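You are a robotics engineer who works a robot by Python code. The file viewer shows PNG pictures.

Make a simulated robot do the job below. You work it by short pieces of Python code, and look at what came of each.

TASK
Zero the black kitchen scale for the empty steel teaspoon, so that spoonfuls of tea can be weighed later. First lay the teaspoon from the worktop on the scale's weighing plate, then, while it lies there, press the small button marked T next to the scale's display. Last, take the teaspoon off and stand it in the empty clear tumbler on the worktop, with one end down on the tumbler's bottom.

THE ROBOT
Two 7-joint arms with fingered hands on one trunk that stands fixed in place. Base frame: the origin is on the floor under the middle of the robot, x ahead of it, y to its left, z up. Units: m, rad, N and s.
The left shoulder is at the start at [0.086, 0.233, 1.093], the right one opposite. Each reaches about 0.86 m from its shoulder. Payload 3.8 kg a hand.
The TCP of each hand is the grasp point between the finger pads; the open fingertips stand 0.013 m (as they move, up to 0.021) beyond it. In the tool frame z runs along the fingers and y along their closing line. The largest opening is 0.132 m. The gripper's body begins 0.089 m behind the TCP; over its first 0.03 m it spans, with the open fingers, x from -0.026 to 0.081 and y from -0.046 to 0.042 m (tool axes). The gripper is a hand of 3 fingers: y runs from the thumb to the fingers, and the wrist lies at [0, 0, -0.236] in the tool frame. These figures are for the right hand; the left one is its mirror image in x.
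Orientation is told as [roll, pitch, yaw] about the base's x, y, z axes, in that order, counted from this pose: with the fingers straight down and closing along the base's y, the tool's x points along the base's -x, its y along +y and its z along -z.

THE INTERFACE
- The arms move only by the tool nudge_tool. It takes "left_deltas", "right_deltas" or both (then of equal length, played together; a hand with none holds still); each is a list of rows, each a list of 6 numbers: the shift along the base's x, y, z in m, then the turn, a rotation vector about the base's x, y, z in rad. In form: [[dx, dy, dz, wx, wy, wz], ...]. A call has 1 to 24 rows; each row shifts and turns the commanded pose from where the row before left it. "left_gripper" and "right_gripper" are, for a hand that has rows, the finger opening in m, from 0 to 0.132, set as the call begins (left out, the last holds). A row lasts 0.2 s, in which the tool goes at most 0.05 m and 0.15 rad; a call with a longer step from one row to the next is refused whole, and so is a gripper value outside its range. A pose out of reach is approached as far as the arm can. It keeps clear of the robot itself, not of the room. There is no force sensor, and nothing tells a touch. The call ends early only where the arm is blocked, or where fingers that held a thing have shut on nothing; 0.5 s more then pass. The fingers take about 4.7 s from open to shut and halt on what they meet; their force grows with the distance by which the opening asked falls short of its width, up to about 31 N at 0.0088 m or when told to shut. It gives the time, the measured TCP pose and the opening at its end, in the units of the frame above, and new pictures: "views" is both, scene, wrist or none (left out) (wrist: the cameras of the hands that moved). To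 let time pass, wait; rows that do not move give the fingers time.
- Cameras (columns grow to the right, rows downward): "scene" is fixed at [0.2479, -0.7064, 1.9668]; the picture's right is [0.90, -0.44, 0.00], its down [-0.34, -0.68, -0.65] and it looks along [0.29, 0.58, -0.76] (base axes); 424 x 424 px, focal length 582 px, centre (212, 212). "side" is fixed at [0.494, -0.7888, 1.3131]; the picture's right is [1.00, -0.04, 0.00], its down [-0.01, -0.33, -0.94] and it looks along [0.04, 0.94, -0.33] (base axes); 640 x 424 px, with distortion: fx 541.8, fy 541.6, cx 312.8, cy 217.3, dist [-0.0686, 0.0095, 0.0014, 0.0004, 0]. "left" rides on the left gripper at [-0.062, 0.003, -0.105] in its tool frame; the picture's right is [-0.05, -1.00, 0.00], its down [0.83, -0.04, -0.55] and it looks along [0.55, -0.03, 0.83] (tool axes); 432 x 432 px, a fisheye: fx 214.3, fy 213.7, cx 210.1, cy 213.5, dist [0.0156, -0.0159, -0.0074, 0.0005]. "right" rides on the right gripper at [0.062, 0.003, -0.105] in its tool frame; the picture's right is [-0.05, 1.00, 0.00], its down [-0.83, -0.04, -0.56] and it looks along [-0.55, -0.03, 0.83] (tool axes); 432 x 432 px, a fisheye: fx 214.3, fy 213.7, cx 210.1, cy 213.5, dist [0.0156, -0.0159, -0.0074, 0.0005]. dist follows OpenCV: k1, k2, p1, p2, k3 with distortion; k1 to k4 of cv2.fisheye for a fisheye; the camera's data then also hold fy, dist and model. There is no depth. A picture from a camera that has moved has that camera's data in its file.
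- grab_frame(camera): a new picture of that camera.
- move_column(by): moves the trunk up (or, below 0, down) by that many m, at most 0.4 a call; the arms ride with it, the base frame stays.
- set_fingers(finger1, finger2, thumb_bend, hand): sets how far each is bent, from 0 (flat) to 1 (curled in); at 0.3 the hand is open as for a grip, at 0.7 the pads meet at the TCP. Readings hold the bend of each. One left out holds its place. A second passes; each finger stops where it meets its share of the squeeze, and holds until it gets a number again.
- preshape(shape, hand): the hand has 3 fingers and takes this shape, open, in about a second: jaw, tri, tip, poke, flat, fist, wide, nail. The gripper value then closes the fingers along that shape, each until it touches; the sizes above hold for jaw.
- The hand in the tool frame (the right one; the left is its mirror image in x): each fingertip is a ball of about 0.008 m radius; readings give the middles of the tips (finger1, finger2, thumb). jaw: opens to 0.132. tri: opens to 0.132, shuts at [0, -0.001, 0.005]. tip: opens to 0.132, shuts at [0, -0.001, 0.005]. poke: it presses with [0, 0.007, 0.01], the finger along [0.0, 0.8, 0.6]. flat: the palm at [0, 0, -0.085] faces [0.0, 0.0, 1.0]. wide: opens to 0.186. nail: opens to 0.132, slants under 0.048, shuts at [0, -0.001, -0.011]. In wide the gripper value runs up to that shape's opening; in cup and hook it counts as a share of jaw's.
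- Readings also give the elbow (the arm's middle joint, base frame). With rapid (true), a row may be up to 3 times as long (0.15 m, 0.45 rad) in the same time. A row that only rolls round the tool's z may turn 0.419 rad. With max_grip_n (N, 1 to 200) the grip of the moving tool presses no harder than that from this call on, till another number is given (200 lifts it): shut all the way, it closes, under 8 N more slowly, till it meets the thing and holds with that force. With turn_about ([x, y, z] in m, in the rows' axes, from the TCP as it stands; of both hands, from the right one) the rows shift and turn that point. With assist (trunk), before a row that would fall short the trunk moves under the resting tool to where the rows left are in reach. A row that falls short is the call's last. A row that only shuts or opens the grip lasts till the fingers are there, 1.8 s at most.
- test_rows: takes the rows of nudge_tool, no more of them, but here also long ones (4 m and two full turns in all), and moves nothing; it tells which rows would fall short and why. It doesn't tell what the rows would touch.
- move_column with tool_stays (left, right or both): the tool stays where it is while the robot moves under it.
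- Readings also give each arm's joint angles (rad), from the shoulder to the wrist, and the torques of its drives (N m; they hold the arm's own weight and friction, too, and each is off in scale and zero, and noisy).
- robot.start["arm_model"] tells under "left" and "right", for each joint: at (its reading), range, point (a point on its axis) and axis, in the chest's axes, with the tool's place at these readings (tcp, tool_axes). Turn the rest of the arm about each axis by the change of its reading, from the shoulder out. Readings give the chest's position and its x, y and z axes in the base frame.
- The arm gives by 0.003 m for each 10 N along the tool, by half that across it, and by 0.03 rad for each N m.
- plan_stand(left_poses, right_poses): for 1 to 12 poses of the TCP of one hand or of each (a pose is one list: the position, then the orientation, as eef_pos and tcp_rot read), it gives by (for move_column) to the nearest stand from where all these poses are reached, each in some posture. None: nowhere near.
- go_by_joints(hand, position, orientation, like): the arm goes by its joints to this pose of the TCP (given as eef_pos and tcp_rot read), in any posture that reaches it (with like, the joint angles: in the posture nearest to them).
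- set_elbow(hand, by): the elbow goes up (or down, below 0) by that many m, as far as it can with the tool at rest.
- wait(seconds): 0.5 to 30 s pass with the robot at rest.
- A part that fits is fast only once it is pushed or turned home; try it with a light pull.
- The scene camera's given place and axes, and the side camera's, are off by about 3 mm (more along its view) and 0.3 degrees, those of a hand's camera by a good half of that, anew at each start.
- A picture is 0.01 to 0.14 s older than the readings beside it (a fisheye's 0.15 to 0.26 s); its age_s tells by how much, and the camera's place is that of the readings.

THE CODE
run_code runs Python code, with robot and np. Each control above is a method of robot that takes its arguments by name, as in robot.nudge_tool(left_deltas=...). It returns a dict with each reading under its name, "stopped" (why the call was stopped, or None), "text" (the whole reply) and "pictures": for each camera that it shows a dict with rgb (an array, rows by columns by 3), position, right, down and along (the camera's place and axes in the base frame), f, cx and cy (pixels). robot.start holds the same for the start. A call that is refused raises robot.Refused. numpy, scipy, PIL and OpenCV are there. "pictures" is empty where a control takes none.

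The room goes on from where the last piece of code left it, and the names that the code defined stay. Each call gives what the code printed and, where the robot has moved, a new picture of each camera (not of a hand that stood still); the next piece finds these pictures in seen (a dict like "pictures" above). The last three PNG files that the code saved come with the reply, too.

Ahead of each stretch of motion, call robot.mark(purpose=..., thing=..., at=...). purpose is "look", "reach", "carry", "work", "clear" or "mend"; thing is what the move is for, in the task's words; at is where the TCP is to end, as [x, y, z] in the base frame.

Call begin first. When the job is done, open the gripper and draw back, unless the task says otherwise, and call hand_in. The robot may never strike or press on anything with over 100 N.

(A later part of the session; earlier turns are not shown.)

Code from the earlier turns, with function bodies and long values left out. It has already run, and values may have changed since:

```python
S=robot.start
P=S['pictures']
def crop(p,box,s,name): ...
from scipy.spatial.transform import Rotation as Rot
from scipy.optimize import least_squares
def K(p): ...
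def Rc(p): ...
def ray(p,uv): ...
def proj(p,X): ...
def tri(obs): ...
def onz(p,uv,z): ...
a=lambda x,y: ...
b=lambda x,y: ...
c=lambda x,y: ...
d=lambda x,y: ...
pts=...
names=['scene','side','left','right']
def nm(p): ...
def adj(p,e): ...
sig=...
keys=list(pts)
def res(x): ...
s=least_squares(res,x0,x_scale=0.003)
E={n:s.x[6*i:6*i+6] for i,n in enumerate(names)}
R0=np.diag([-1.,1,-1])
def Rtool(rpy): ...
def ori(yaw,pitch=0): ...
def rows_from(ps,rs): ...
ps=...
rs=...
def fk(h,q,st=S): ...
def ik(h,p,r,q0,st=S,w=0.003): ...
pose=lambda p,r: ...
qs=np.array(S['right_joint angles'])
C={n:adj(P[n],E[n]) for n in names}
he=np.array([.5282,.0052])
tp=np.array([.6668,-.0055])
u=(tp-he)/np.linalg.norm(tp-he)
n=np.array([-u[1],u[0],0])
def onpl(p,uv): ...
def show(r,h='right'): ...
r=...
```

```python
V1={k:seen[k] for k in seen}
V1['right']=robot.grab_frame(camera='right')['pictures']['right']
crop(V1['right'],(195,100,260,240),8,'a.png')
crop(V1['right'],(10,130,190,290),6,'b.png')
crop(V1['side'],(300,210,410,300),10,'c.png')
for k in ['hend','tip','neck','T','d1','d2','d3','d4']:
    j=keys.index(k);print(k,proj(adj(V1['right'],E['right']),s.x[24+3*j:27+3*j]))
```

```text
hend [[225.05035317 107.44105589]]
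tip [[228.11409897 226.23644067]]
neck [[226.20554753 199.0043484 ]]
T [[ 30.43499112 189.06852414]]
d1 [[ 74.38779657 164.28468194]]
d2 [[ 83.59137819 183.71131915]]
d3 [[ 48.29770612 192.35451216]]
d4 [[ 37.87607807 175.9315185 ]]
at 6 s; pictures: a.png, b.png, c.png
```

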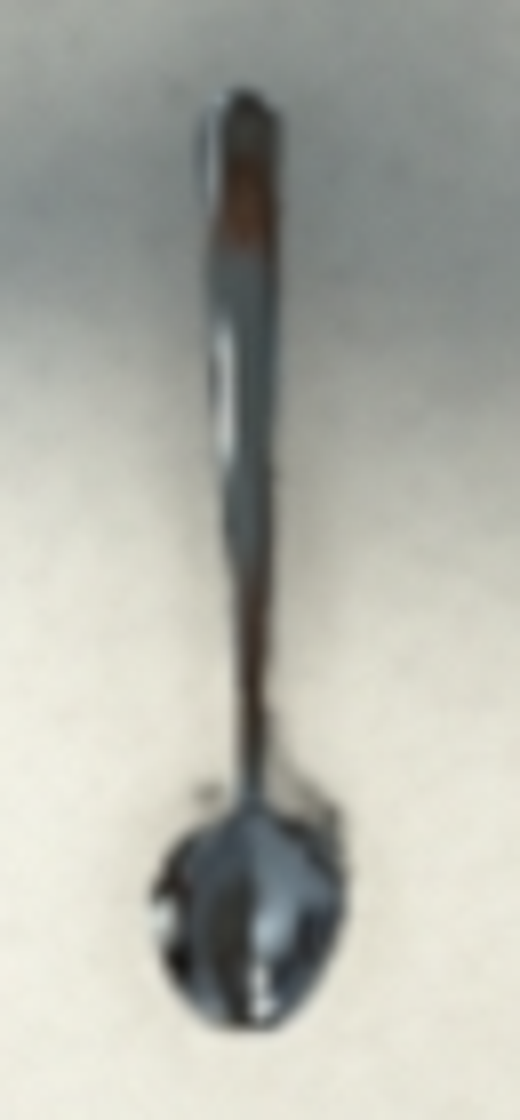

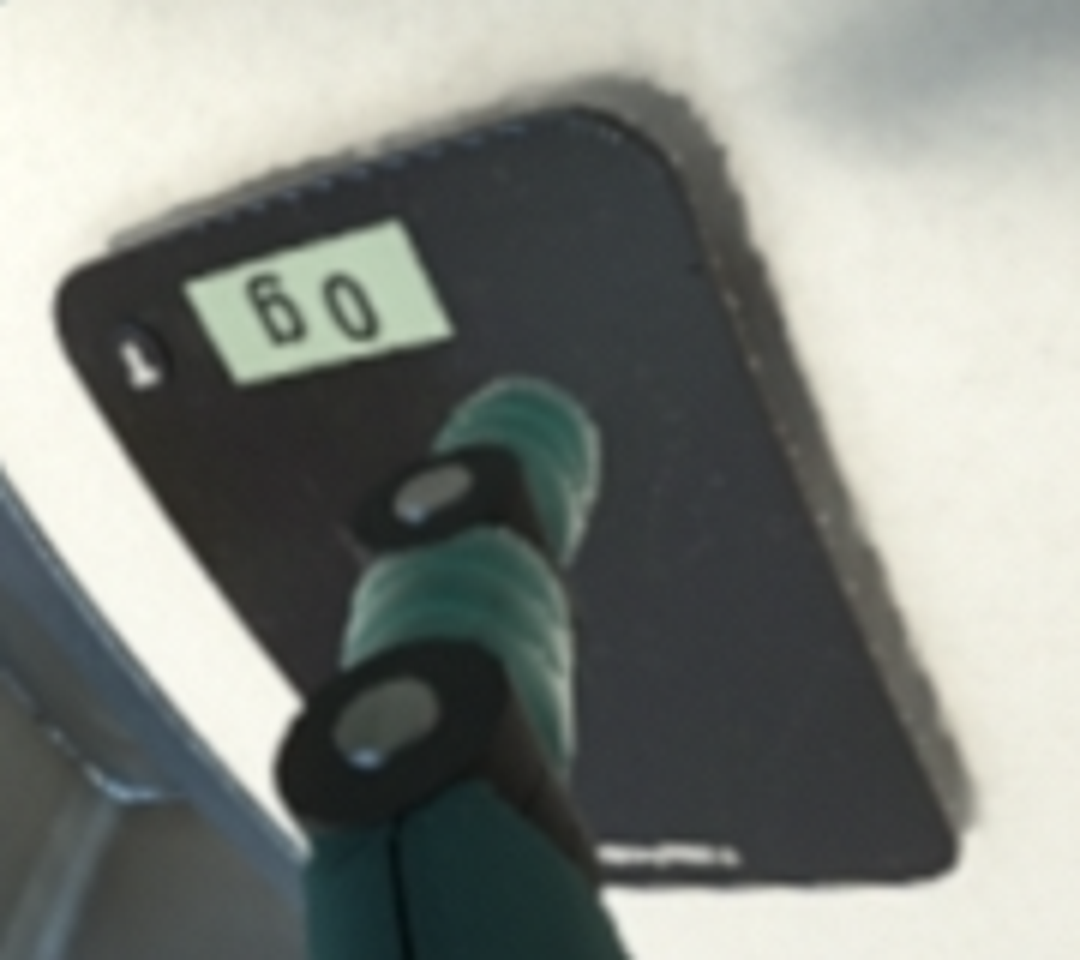

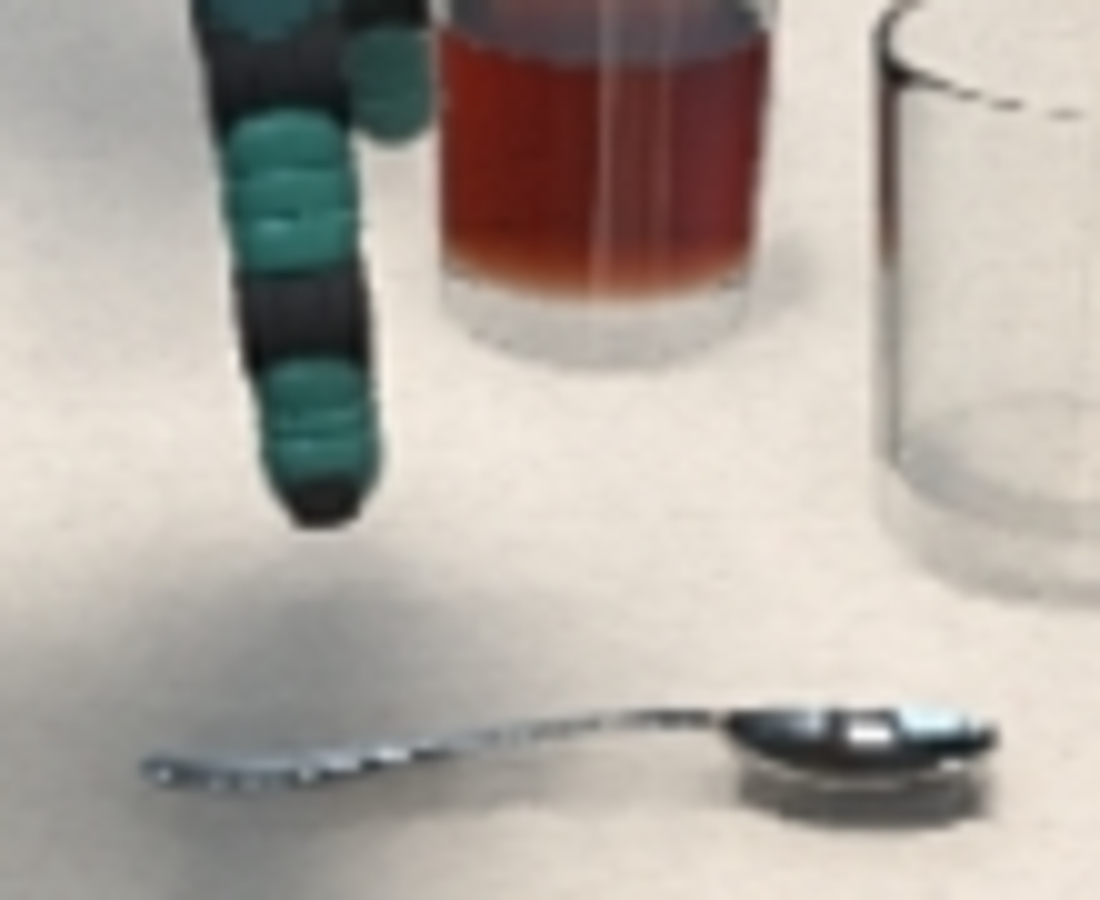

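```python
for k in P: P[k]['name']=k
for k in V1: V1[k]['name']=k
e_=lambda x,y:(V1['right'],(195+x/8,100+y/8)); f_=lambda x,y:(V1['right'],(10+x/6,130+y/6))
pts['hend']=[(P['scene'],(178+108/16,226+477/16)),(P['side'],(305+110/12,270+200/12)),(P['left'],(325+170/12,58+1056/12)),e_(238,88)]
pts['tip']=[(P['scene'],(178+1030/16,226+165/16)),(P['side'],(305+1138/12,270+160/12)),(P['left'],(325+420/12,58+85/12)),e_(250,1034)]
pts['neck']=[(P['scene'],(178+738/16,226+240/16)),(P['side'],(305+808/12,270+145/12)),(P['left'],(325+392/12,58+410/12)),e_(251,803)]
pts['T']+= [f_(140,368)]; pts['d1']+=[f_(399,218)]; pts['d2']+=[f_(456,334)]; pts['d3']+=[f_(238,387)]; pts['d4']+=[f_(183,285)]
def W(r,v,h='right'): return np.array(r[h+'_eef_pos'])+Rtool(r[h+'_tcp_rot'])@np.array(v)
r1=r
known=[(W(r1,[0,-.0745,.004]),V1['side'],(300+322/10,210+465/10),1.0),(W(r1,[-.012,.074,.005]),V1['side'],(300+388/10,210+97/10),0.7)]
def BA():
    global E,X3,keys
    keys=list(pts)
    def res(x):
        E={n:x[6*i:6*i+6] for i,n in enumerate(names)}
        r=[E[n]/sig[n] for n in names]
        for j,k in enumerate(keys):
            for p,uv in pts[k]: r.append((proj(adj(p,E[p['name']]),x[24+3*j:27+3*j])[0]-uv)/0.5)
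        for X,p,uv,sg in known: r.append((proj(adj(p,E[p['name']]),X)[0]-uv)/sg)
        return np.concatenate(r)
    x0=np.r_[np.zeros(24),np.concatenate([tri(pts[k])[0] for k in keys])]
    s=least_squares(res,x0,x_scale=0.003,loss='soft_l1',f_scale=1.5); cov=np.linalg.inv(s.jac.T@s.jac)
    print('cost',s.cost,len(s.fun)-len(s.x), s.fun[-2*len(known):].round(1))
    X3={k:s.x[24+3*j:27+3*j] for j,k in enumerate(keys)}
    for j,k in enumerate(keys): print(k,X3[k].round(4),np.sqrt(np.diag(cov))[24+3*j:27+3*j].round(4))
    E={n:s.x[6*i:6*i+6] for i,n in enumerate(names)}; print({n:E[n].round(4) for n in E})
BA()
A=lambda p,n: adj(p,E[n])
for (x0,x1,y,z) in [(200,280,160,.912),(207,277,320,.915),(215,273,450,.919),(230,270,560,.921),(240,265,740,.923)]:
    l=onz(A(V1['right'],'right'),e_(x0,y)[1],z);rr=onz(A(V1['right'],'right'),e_(x1,y)[1],z);print((l+rr)/2,np.linalg.norm(l-rr).round(4))
```

```text
cost 19.163318549804533 61 [-0.1 -0.1  0.5  0.9]
hend [0.5304 0.0051 0.9121] [0.001  0.0014 0.0013]
tip [ 0.6691 -0.0063  0.9207] [0.0011 0.0015 0.0014]
neck [ 0.6237 -0.0029  0.9227] [0.001  0.0014 0.0013]
T [ 0.5638 -0.2353  0.9316] [0.001  0.0016 0.0014]
d1 [ 0.5507 -0.1499  0.9289] [0.001  0.0016 0.0012]
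d2 [ 0.5753 -0.1497  0.9293] [0.001  0.0016 0.0013]
d3 [ 0.5759 -0.2111  0.929 ] [0.001  0.0016 0.0013]
d4 [ 0.551  -0.2114  0.9288] [0.001  0.0016 0.0013]
logo [ 0.7391 -0.1793  0.9279] [0.0015 0.002  0.0019]
rim [0.7032 0.1007 1.0016] [0.0015 0.0033 0.0021]
base [0.7043 0.0995 0.9104] [0.0016 0.0034 0.0025]
tea [0.63   0.2091 0.994 ] [0.0015 0.0037 0.0023]
corner [0.4812 0.7262 0.9097] [0.0023 0.0084 0.0044]
{'scene': array([ 0.0002,  0.0005, -0.002 ,  0.002 ,  0.0005,  0.0044]), 'side': array([ 0.0005, -0.0009,  0.0008, -0.0003, -0.0031,  0.0007]), 'left': array([ 0.0006, -0.0006, -0.0001, -0.0019,  0.0027, -0.0013]), 'right': array([-0.0004, -0.001 ,  0.0014,  0.0002,  0.0036, -0.0029])}
[0.539  0.0044 0.912 ] 0.0091
[0.5578  0.00255 0.915  ] 0.0082
[0.57295 0.00105 0.919  ] 0.007
[5.871e-01 3.000e-04 9.210e-01] 0.0048
[ 0.61305 -0.0018   0.923  ] 0.0032
at 6 s; pictures: none, as the robot has not moved
```

```python
cur_p=np.array([.555,-.01,1.01]); cur_r=Rot.from_euler('xyz',[0,-0.14,-0.075])
def ease(n):
    t=np.linspace(0,1,n+1); return t*t*(3-2*t)
def line(p,rr,n,smooth=True):
    ts=ease(n) if smooth else np.linspace(0,1,n+1); w=(rr*cur_r.inv()).as_rotvec()
    return [cur_p+(np.array(p)-cur_p)*t for t in ts],[Rot.from_rotvec(w*t)*cur_r for t in ts]
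def play(ps,rs,**kw):
    global cur_p,cur_r,r
    r=robot.nudge_tool(right_deltas=rows_from(ps,rs),**kw); cur_p=np.array(ps[-1]);cur_r=rs[-1]; show(r); print('  cmd',cur_p.round(4),cur_r.as_euler('xyz').round(3)); return r
def go(p,rr,n,smooth=True,**kw): return play(*line(p,rr,n,smooth),**kw)
def grab(*ns):
    o={}
    for n in ns: o[n]=robot.grab_frame(camera=n)['pictures'][n]; o[n]['name']=n
    return o
go([.574,.0012,.94],ori(-4.7,-8),18,right_gripper=0.02)
r2=r; V2=grab('right','side')
crop(V2['right'],(140,80,300,300),5,'a.png'); crop(V2['side'],(300,210,410,300),10,'c.png')
print([W(r,t).round(4) for t in r['right_fingertips']])
```

```text
None 12.1
  eef_pos [0.5746, 0.0005, 0.9392]
  tcp_rot [0.0, -0.143, -0.085]
  gripper_width 0.0195
  bend [0.7, 0.7, 0.53]
  fingertips [[0.0114, 0.0181, -0.0103], [-0.0111, 0.0179, -0.0102], [0.0, -0.0196, -0.0118]]
  joint angles [2.286, 0.667, -1.566, 1.365, -1.361, 1.433, 2.822]
  joint torques [22.09, 3.63, 4.77, -2.7, -0.27, -0.13, 0.03]
  chest [0.0382, 0.0013, 1.0812]
  cmd [0.574  0.0012 0.94  ] [ 0.    -0.14  -0.082]
[array([0.5634, 0.0196, 0.9478]), array([0.5856, 0.0175, 0.9509]), array([ 0.5713, -0.0189,  0.9509])]
at 12 s; pictures: scene, right, side, a.png, c.png
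```

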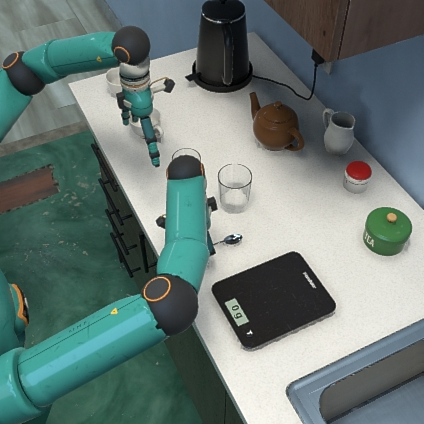

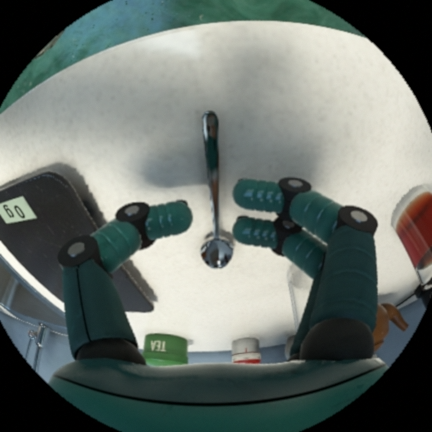

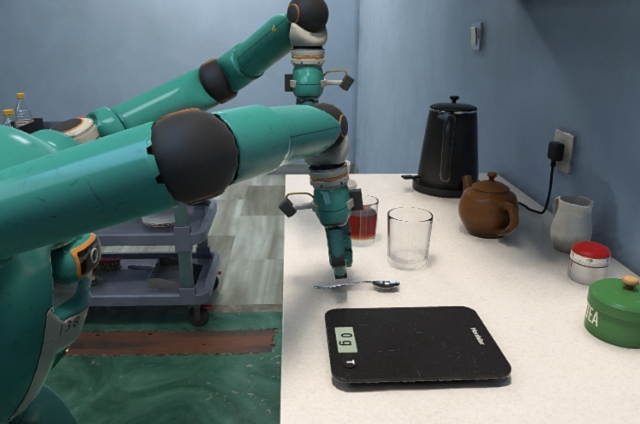

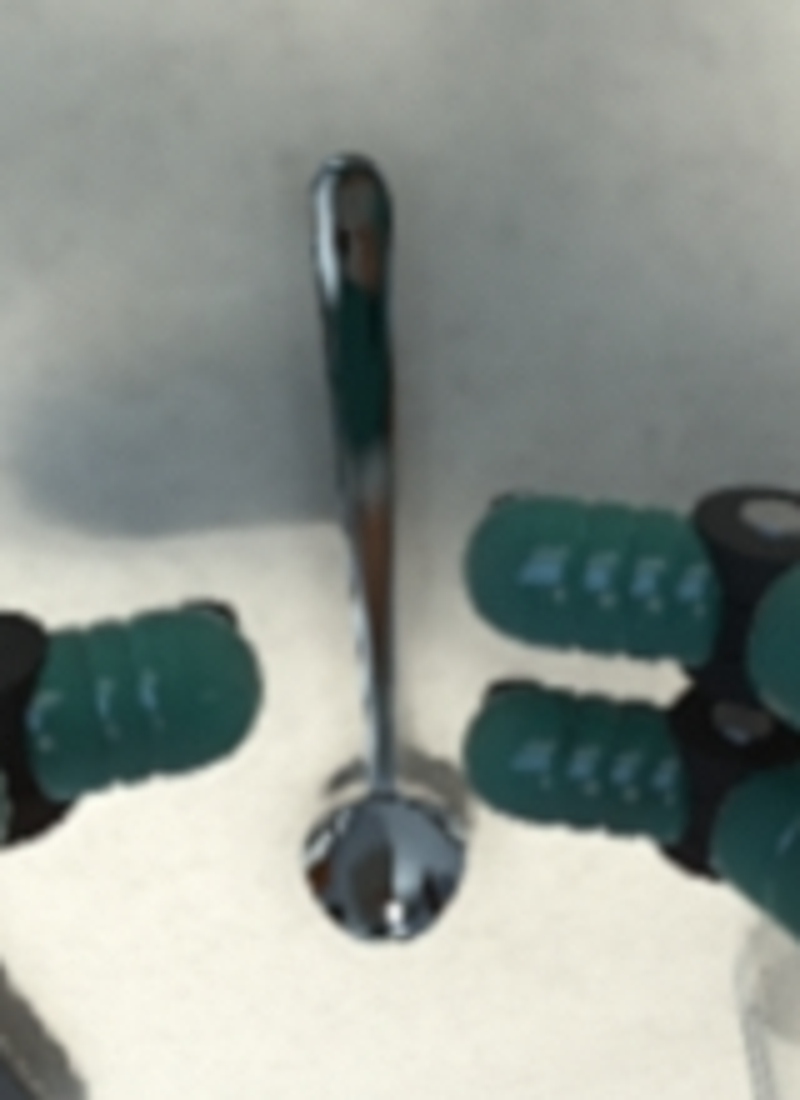

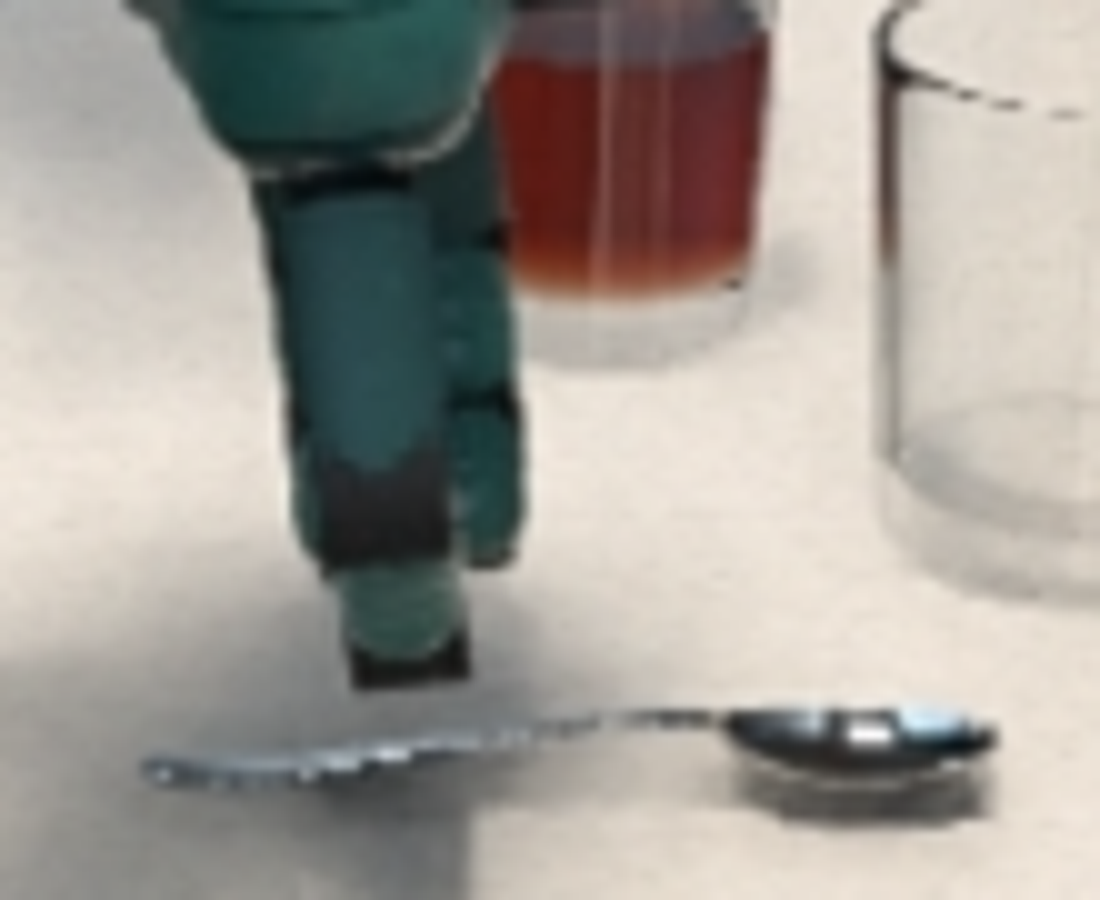

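```python
g_=lambda x,y:(V2['right'],(140+x/5,80+y/5))
pts['hend']+=[g_(348,152)];pts['tip']+=[g_(384,942)];pts['neck']+=[g_(383,792)]
known+=[(W(r2,[.0115,.018,-.0103]),*g_(535,570),1.0),(W(r2,[-.0115,.018,-.0103]),*g_(527,753),1.0),(W(r2,[0,-.0193,-.0116]),*g_(192,690),1.0)]
BA()
def TL(r,X,h='right'): return Rtool(r[h+'_tcp_rot']).T@(np.array(X)-r[h+'_eef_pos'])
X,er=tri([(A(V2['right'],'right'),g_(232,605)[1]),(A(V2['side'],'side'),(335.2,278.9))]);print(X,er,TL(r2,X))
he=X3['hend'][:2];tp=X3['tip'][:2];u=(tp-he)/np.linalg.norm(tp-he);n=np.array([-u[1],u[0],0]);print(np.degrees(np.arctan2(u[1],u[0])))
prof=np.array([onpl(A(P['side'],'side'),(305+x/12,270+y/12)) for x,y in [(110,200),(200,207),(280,205),(350,197),(420,186),(500,172),(580,158),(650,147),(740,141),(810,145),(1138,160)]]);print(prof)
```

```text
cost 26.63136107986659 73 [ 0.4 -0.3  1.2  0.6  0.5  0.1  0.5 -0.4 -2.  -0.2]
hend [0.529  0.0053 0.9114] [0.0008 0.0005 0.0011]
tip [ 0.6681 -0.0071  0.9203] [0.001  0.0006 0.001 ]
neck [ 0.6229 -0.0028  0.9222] [0.0009 0.0006 0.0009]
T [ 0.5628 -0.2355  0.9312] [0.0009 0.001  0.0011]
d1 [ 0.5497 -0.1502  0.9286] [0.0008 0.0008 0.001 ]
d2 [ 0.5743 -0.15    0.929 ] [0.0008 0.0009 0.001 ]
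d3 [ 0.5749 -0.2113  0.9286] [0.0009 0.0009 0.001 ]
d4 [ 0.55   -0.2117  0.9284] [0.0008 0.0009 0.001 ]
logo [ 0.7383 -0.1795  0.9271] [0.0014 0.0014 0.0016]
rim [0.7025 0.1007 1.001 ] [0.0015 0.0029 0.0019]
base [0.7035 0.0995 0.9097] [0.0015 0.0031 0.0023]
tea [0.6292 0.2092 0.9935] [0.0015 0.0034 0.0021]
corner [0.4802 0.7263 0.9093] [0.0023 0.0081 0.0043]
{'scene': array([ 0.0001,  0.0005, -0.0028,  0.0025,  0.001 ,  0.0038]), 'side': array([ 0.0001, -0.001 , -0.    ,  0.0001, -0.0026, -0.0012]), 'left': array([ 0.0003, -0.    ,  0.0005, -0.0012,  0.0027, -0.0015]), 'right': array([-0.0012, -0.0013,  0.001 , -0.0018,  0.002 , -0.0041])}
[ 0.5654 -0.0144  0.9376] [[-2.7, -7.8], [2.2, -1.8]] [ 0.00804918 -0.01562726  0.00045756]
-5.096242135662895
[[3.000e-04 9.116e-01]
 [1.260e-02 9.109e-01]
 [2.340e-02 9.114e-01]
 [3.290e-02 9.129e-01]
 [4.240e-02 9.147e-01]
 [5.320e-02 9.171e-01]
 [6.390e-02 9.194e-01]
 [7.330e-02 9.213e-01]
 [8.540e-02 9.225e-01]
 [9.480e-02 9.221e-01]
 [1.390e-01 9.208e-01]]
at 12 s; pictures: none, as the robot has not moved
```

```python
pp,rr=line([.5975,.0005,.9118],ori(-4.9,0),7)
t=robot.test_rows(right_deltas=rows_from(pp,rr))['text'];print(t)
if 'fall short' not in t or 'no row' in t:
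    play(pp,rr)
    r3=r; V3=grab('right','side')
    crop(V3['right'],(140,60,300,300),5,'a.png'); crop(V3['side'],(300,210,410,300),10,'c.png')
```

```text
every row is in reach
right fingertips at the last pose, as now bent (base frame): [[0.587, 0.02, 0.922], [0.611, 0.018, 0.922], [0.596, -0.018, 0.924]]
None 14.0
  eef_pos [0.5974, 0.0002, 0.9117]
  tcp_rot [-0.002, 0.0, -0.085]
  gripper_width 0.0195
  bend [0.7, 0.7, 0.53]
  fingertips [[0.0114, 0.0181, -0.0103], [-0.0111, 0.0179, -0.0102], [0.0, -0.0196, -0.0118]]
  joint angles [2.21, 0.548, -1.55, 1.052, -1.278, 1.51, 2.609]
  joint torques [23.79, 3.67, 4.33, -2.85, -0.15, -0.02, -0.02]
  chest [0.0382, 0.0012, 1.0812]
  cmd [5.975e-01 5.000e-04 9.118e-01] [ 0.     0.    -0.086]
at 14 s; pictures: scene, right, side, a.png, c.png
```

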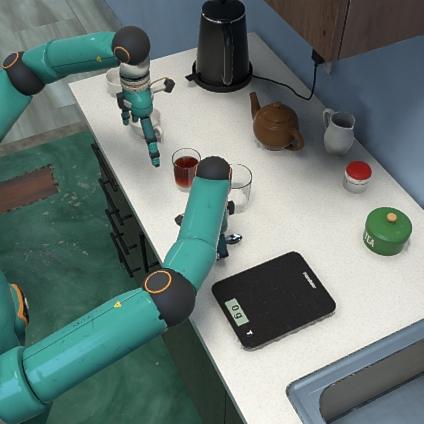

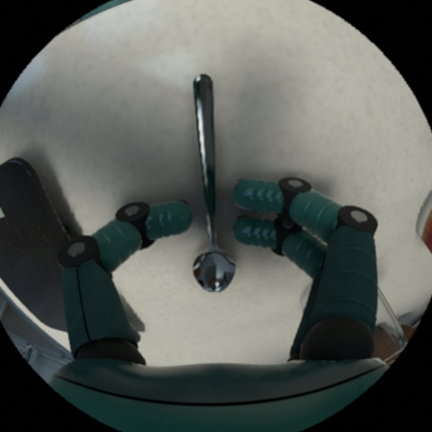

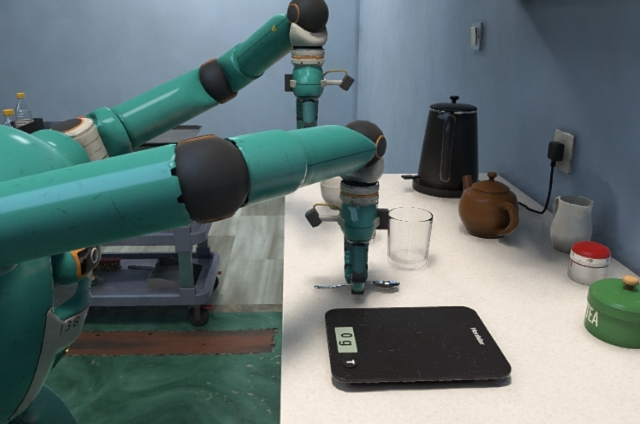

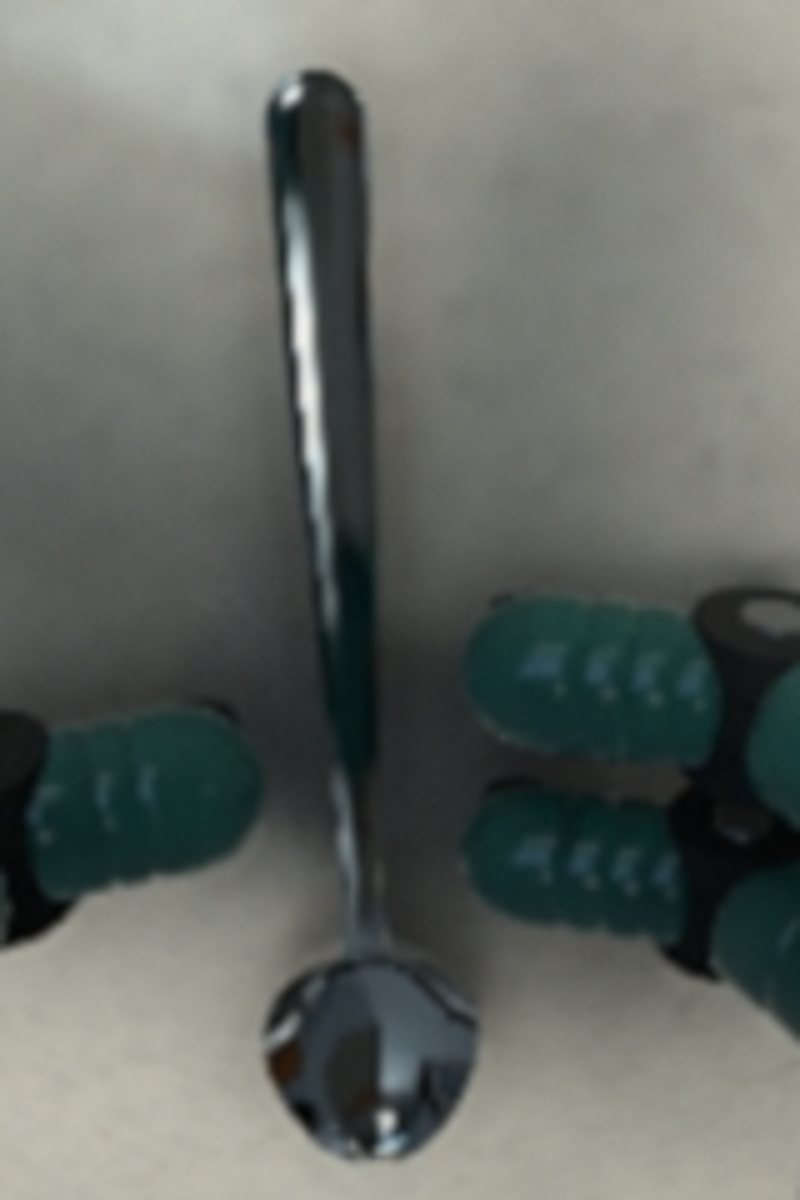

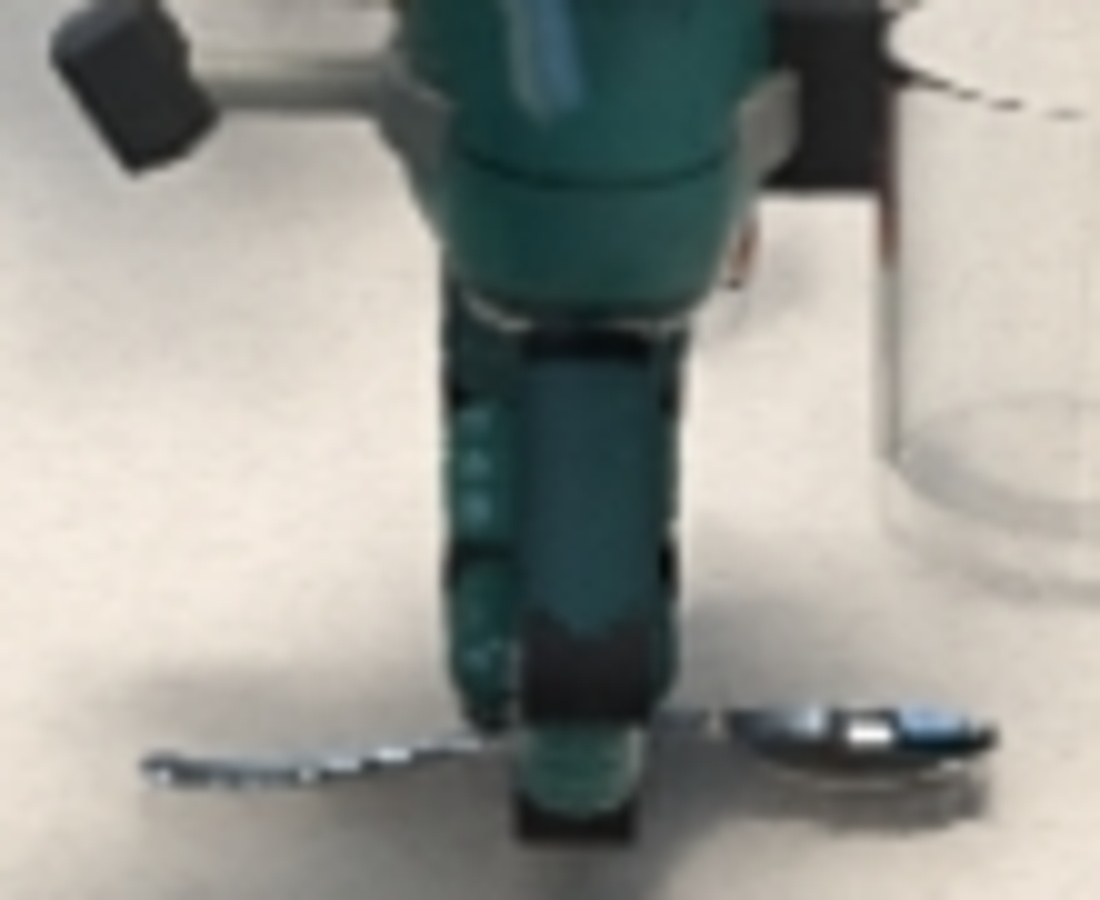

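```python
play([cur_p,cur_p],[cur_r,cur_r],right_gripper=0.0,max_grip_n=5)
r4=r; V4=grab('right','side')
crop(V4['right'],(140,60,300,300),5,'a.png'); crop(V4['side'],(300,210,410,300),10,'c.png')
```

```text
None 15.5
  eef_pos [0.598, 0.0008, 0.9134]
  tcp_rot [-0.002, -0.002, -0.085]
  gripper_width 0.0011
  bend [0.75, 0.75, 0.89]
  fingertips [[0.0121, 0.0065, -0.0111], [-0.0124, 0.0073, -0.0112], [-0.0004, -0.0113, -0.0124]]
  joint angles [2.211, 0.55, -1.55, 1.052, -1.278, 1.51, 2.611]
  joint torques [23.24, 3.49, 4.14, -2.39, 0.13, -0.04, 0.02]
  chest [0.0381, 0.0012, 1.0812]
  cmd [5.975e-01 5.000e-04 9.118e-01] [ 0.     0.    -0.086]
at 15 s; pictures: scene, right, side, a.png, c.png
```

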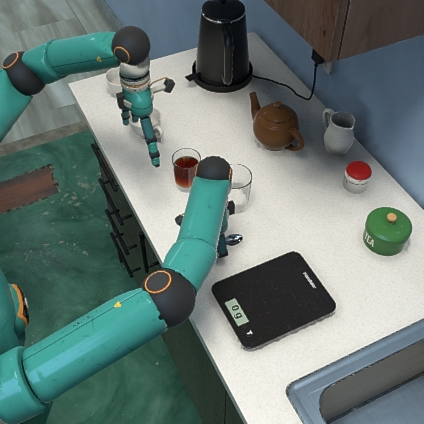

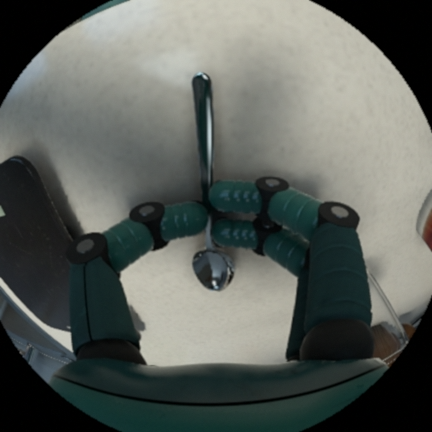

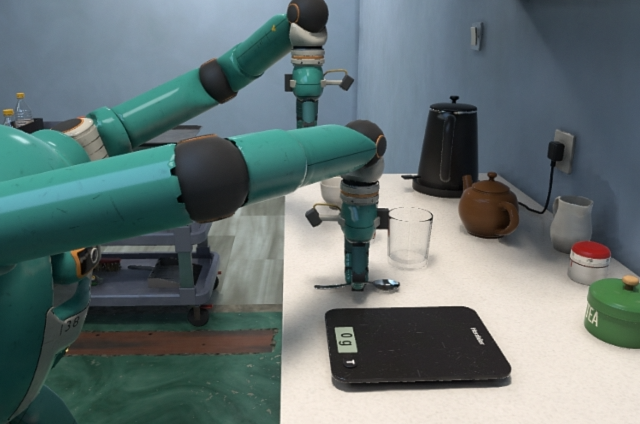

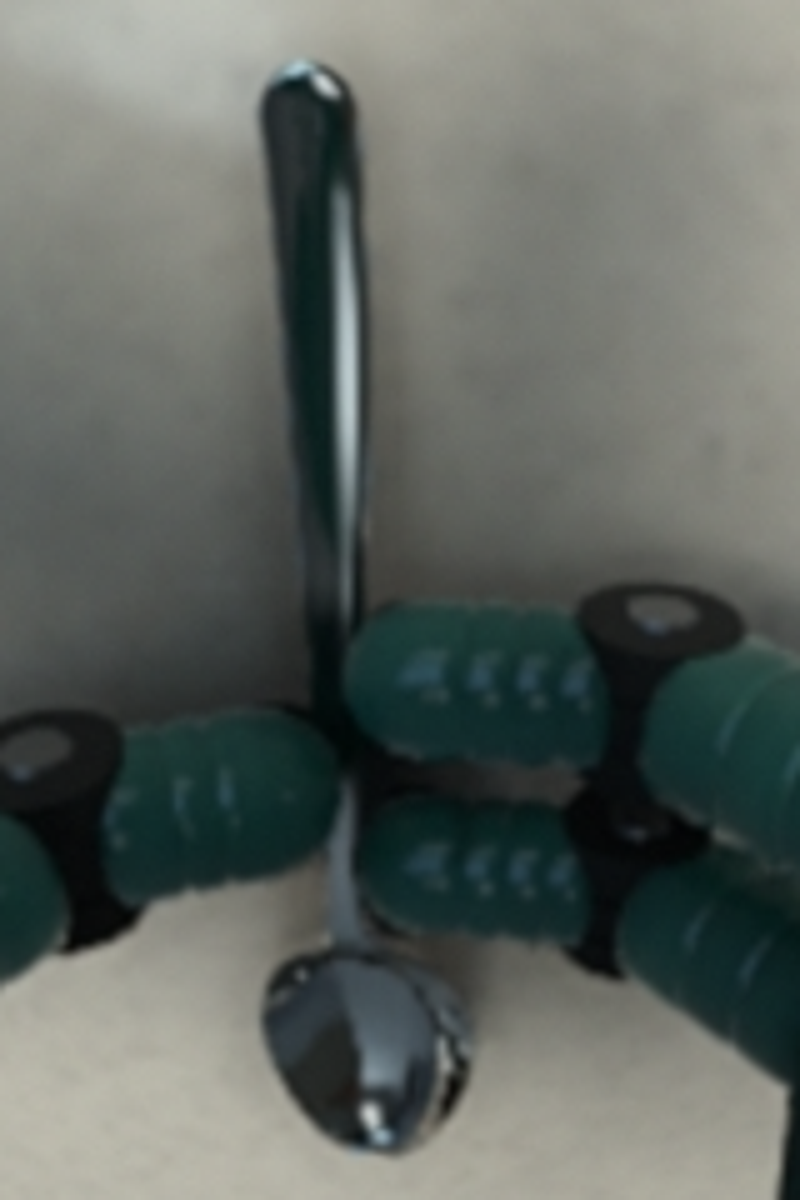

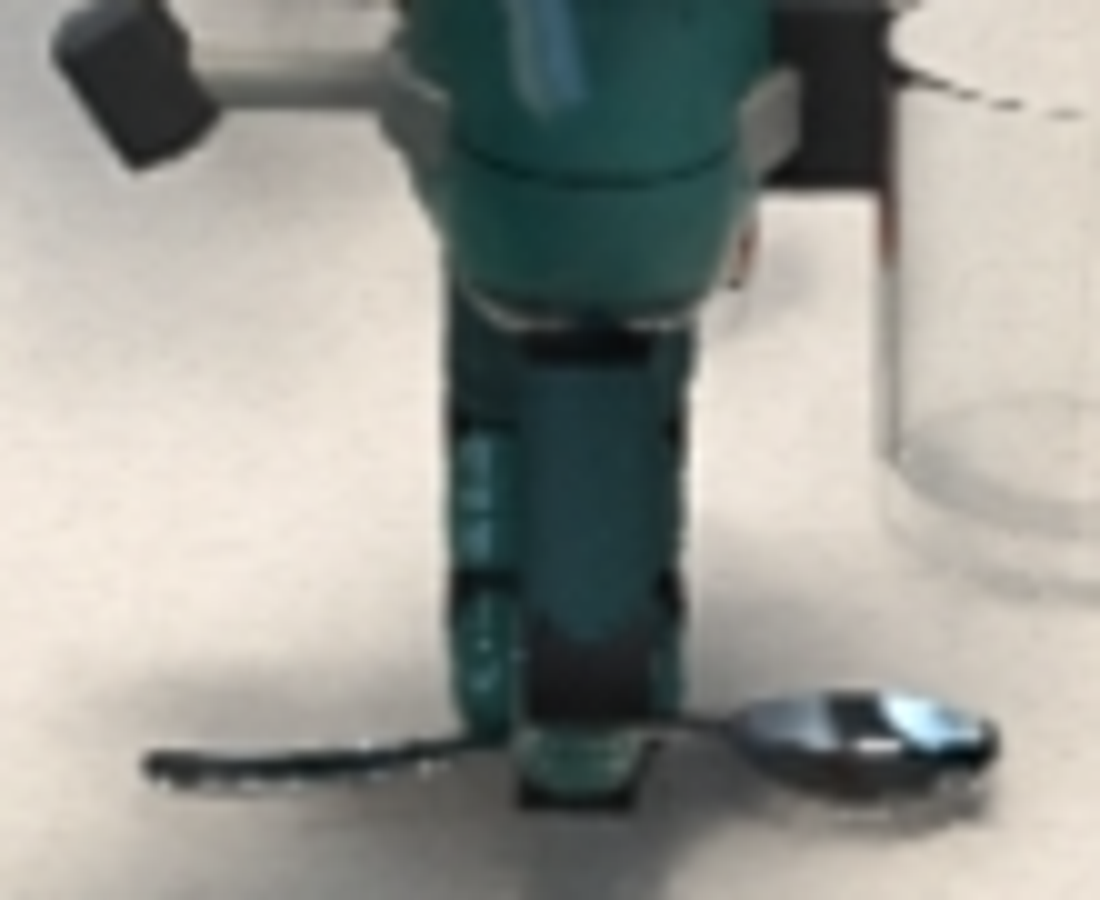

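```python
robot.mark(purpose='carry',thing='teaspoon',at=[0.63,-0.18,0.932])
go(cur_p+[0,0,.04],cur_r,5,smooth=False)
r5=r; V5=grab('right','side')
crop(V5['right'],(140,60,300,300),5,'a.png'); crop(V5['side'],(300,210,410,300),10,'c.png')
```

```text
None 17.0
  eef_pos [0.5985, 0.0, 0.9529]
  tcp_rot [-0.002, -0.002, -0.085]
  gripper_width 0.0002
  bend [0.76, 0.75, 0.88]
  fingertips [[0.0118, 0.0049, -0.0107], [-0.0124, 0.0058, -0.0108], [0.0002, -0.0099, -0.0119]]
  joint angles [2.267, 0.55, -1.527, 1.009, -1.25, 1.58, 2.588]
  joint torques [24.21, 3.29, 4.35, -3.11, 0.02, 0.05, -0.01]
  chest [0.0383, 0.0013, 1.0812]
  cmd [5.975e-01 5.000e-04 9.518e-01] [ 0.     0.    -0.086]
at 17 s; pictures: scene, right, side, a.png, c.png
```

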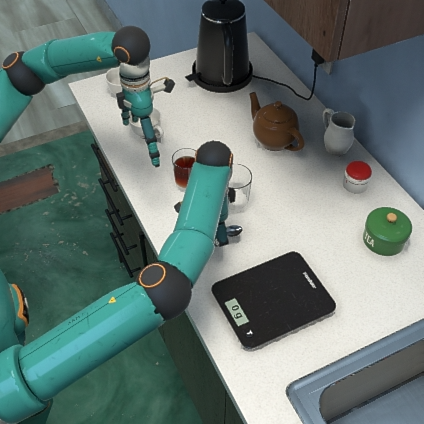

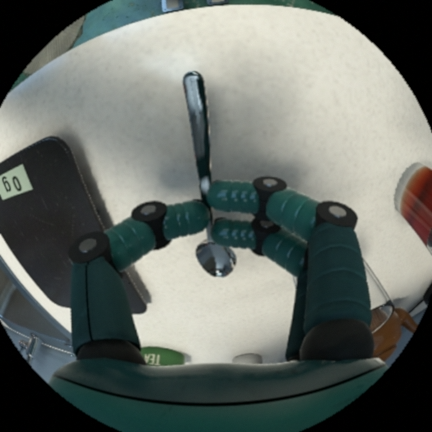

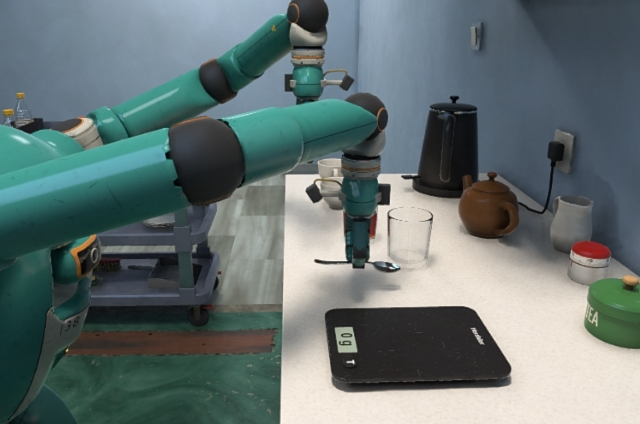

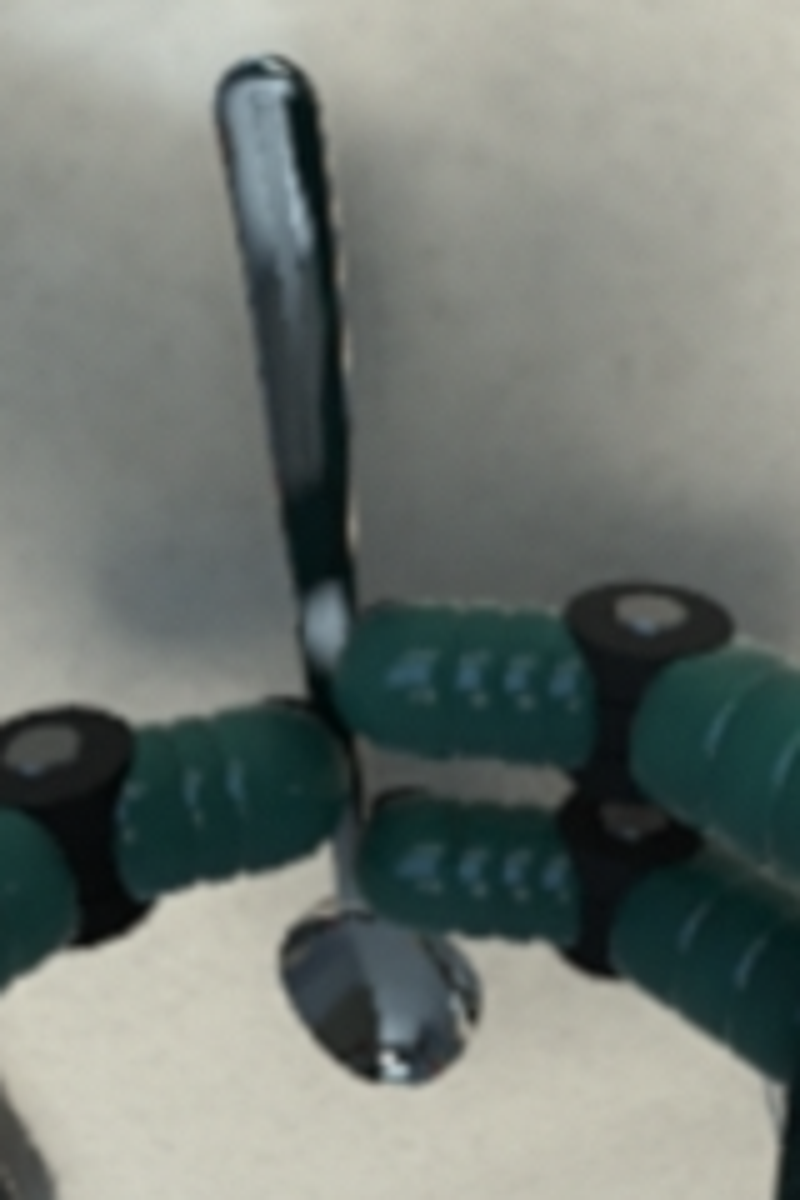

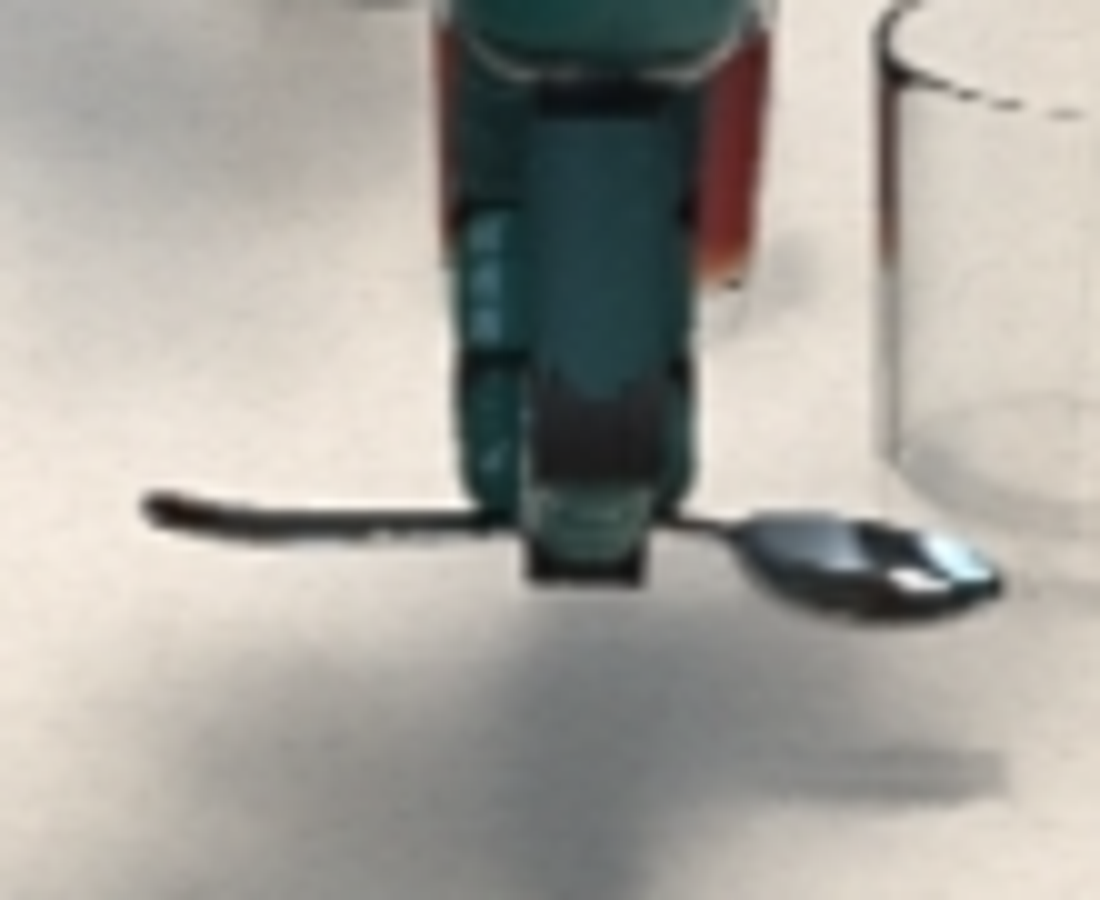

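```python
def T2(V,ur,us):
    return tri([(A(V['right'],'right'),(140+ur[0]/5,60+ur[1]/5)),(A(V['side'],'side'),(300+us[0]/10,210+us[1]/10))])
inh={}
for k,ur,us in [('hend',(262,55),(142,505)),('neck',(347,905),(738,530)),('tip',(405,1086),(1003,585))]:
    X,er=T2(V5,ur,us);inh[k]=TL(r5,X);print(k,X,er,inh[k].round(4),'orig',TL(r3,X3[k]).round(4))
for uv in [(500,637),(650,1003),(188,820),(1015,795)]: print(onz(A(P['side'],'side'),b(*uv)[1],.9287))
for uv in [(460,636),(650,958),(335,900),(785,685)]: print(onz(A(P['scene'],'scene'),a(*uv)[1],.9287))
print(robot.test_rows(right_deltas=rows_from([cur_p,np.array([.62,-.09,.97]),np.array([.643,-.18,.955]),np.array([.643,-.18,.934])],[cur_r,ori(40,-3),ori(85,-7),ori(85,-7)]))['text'])
```

```text
hend [ 5.285e-01 -3.000e-04  9.609e-01] [[0.1, 1.2], [-0.4, -0.1]] [ 0.0697 -0.0063 -0.0081] orig [ 0.0686 -0.0007  0.0003]
neck [ 0.6231 -0.0067  0.957 ] [[0.3, 1.2], [-0.4, 0.3]] [-0.0251 -0.0046 -0.004 ] orig [-0.0256 -0.0009 -0.0104]
tip [ 0.668  -0.0047  0.9471] [[-0.5, -1.5], [0.5, -0.7]] [-0.0696  0.0012  0.0059] orig [-0.071  -0.0013 -0.0086]
[ 0.6347 -0.0993  0.9287]
[ 0.6393 -0.2725  0.9287]
[ 0.5379 -0.191   0.9287]
[ 0.7551 -0.1902  0.9287]
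[ 0.6432 -0.0972  0.9287]
[ 0.637  -0.2672  0.9287]
[ 0.5359 -0.1889  0.9287]
[ 0.7561 -0.1803  0.9287]
every row is in reach
right fingertips at the last pose, as now bent (base frame): [[0.637, -0.193, 0.943], [0.638, -0.169, 0.946], [0.653, -0.182, 0.946]]
at 17 s; pictures: scene, side
```

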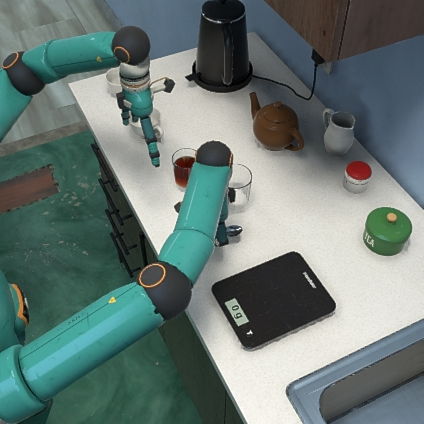

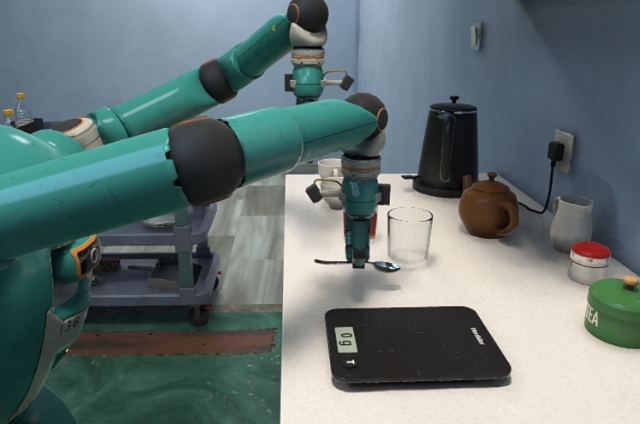

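```python
from math import comb
def bez(cps,ts):
    cps=np.array(cps,float);m=len(cps)-1
    return [sum(comb(m,i)*t**i*(1-t)**(m-i)*cps[i] for i in range(m+1)) for t in ts]
def ss(t): t=np.clip(t,0,1); return t*t*(3-2*t)
N=23
end=np.array([.643,-.183,.9348])
pp=bez([cur_p,cur_p+[.01,-.05,.03],end+[0,0,.045],end+[0,0,.025],end],ease(N))
rr=[ori(-4.9+90*ss(i/19),-8.5*ss(i/19)) for i in range(N+1)]
play(pp,rr)
r6=r; V6=grab('right','side')
crop(V6['right'],(140,60,300,300),5,'a.png'); crop(V6['side'],(320,280,520,400),6,'c.png')
```

```text
None 21.8
  eef_pos [0.6433, -0.1822, 0.9344]
  tcp_rot [0.004, -0.145, 1.483]
  gripper_width 0.0002
  bend [0.75, 0.75, 0.89]
  fingertips [[0.0119, 0.0056, -0.0111], [-0.0124, 0.0058, -0.0108], [0.0002, -0.0099, -0.0119]]
  joint angles [2.046, 0.951, -1.361, 1.091, -1.311, 1.552, 0.688]
  joint torques [22.67, 3.58, 4.7, -1.49, 0.04, -0.17, 0.05]
  chest [0.0382, 0.0013, 1.0812]
  cmd [ 0.643  -0.183   0.9348] [ 0.    -0.148  1.485]
at 22 s; pictures: scene, right, side, a.png, c.png
```

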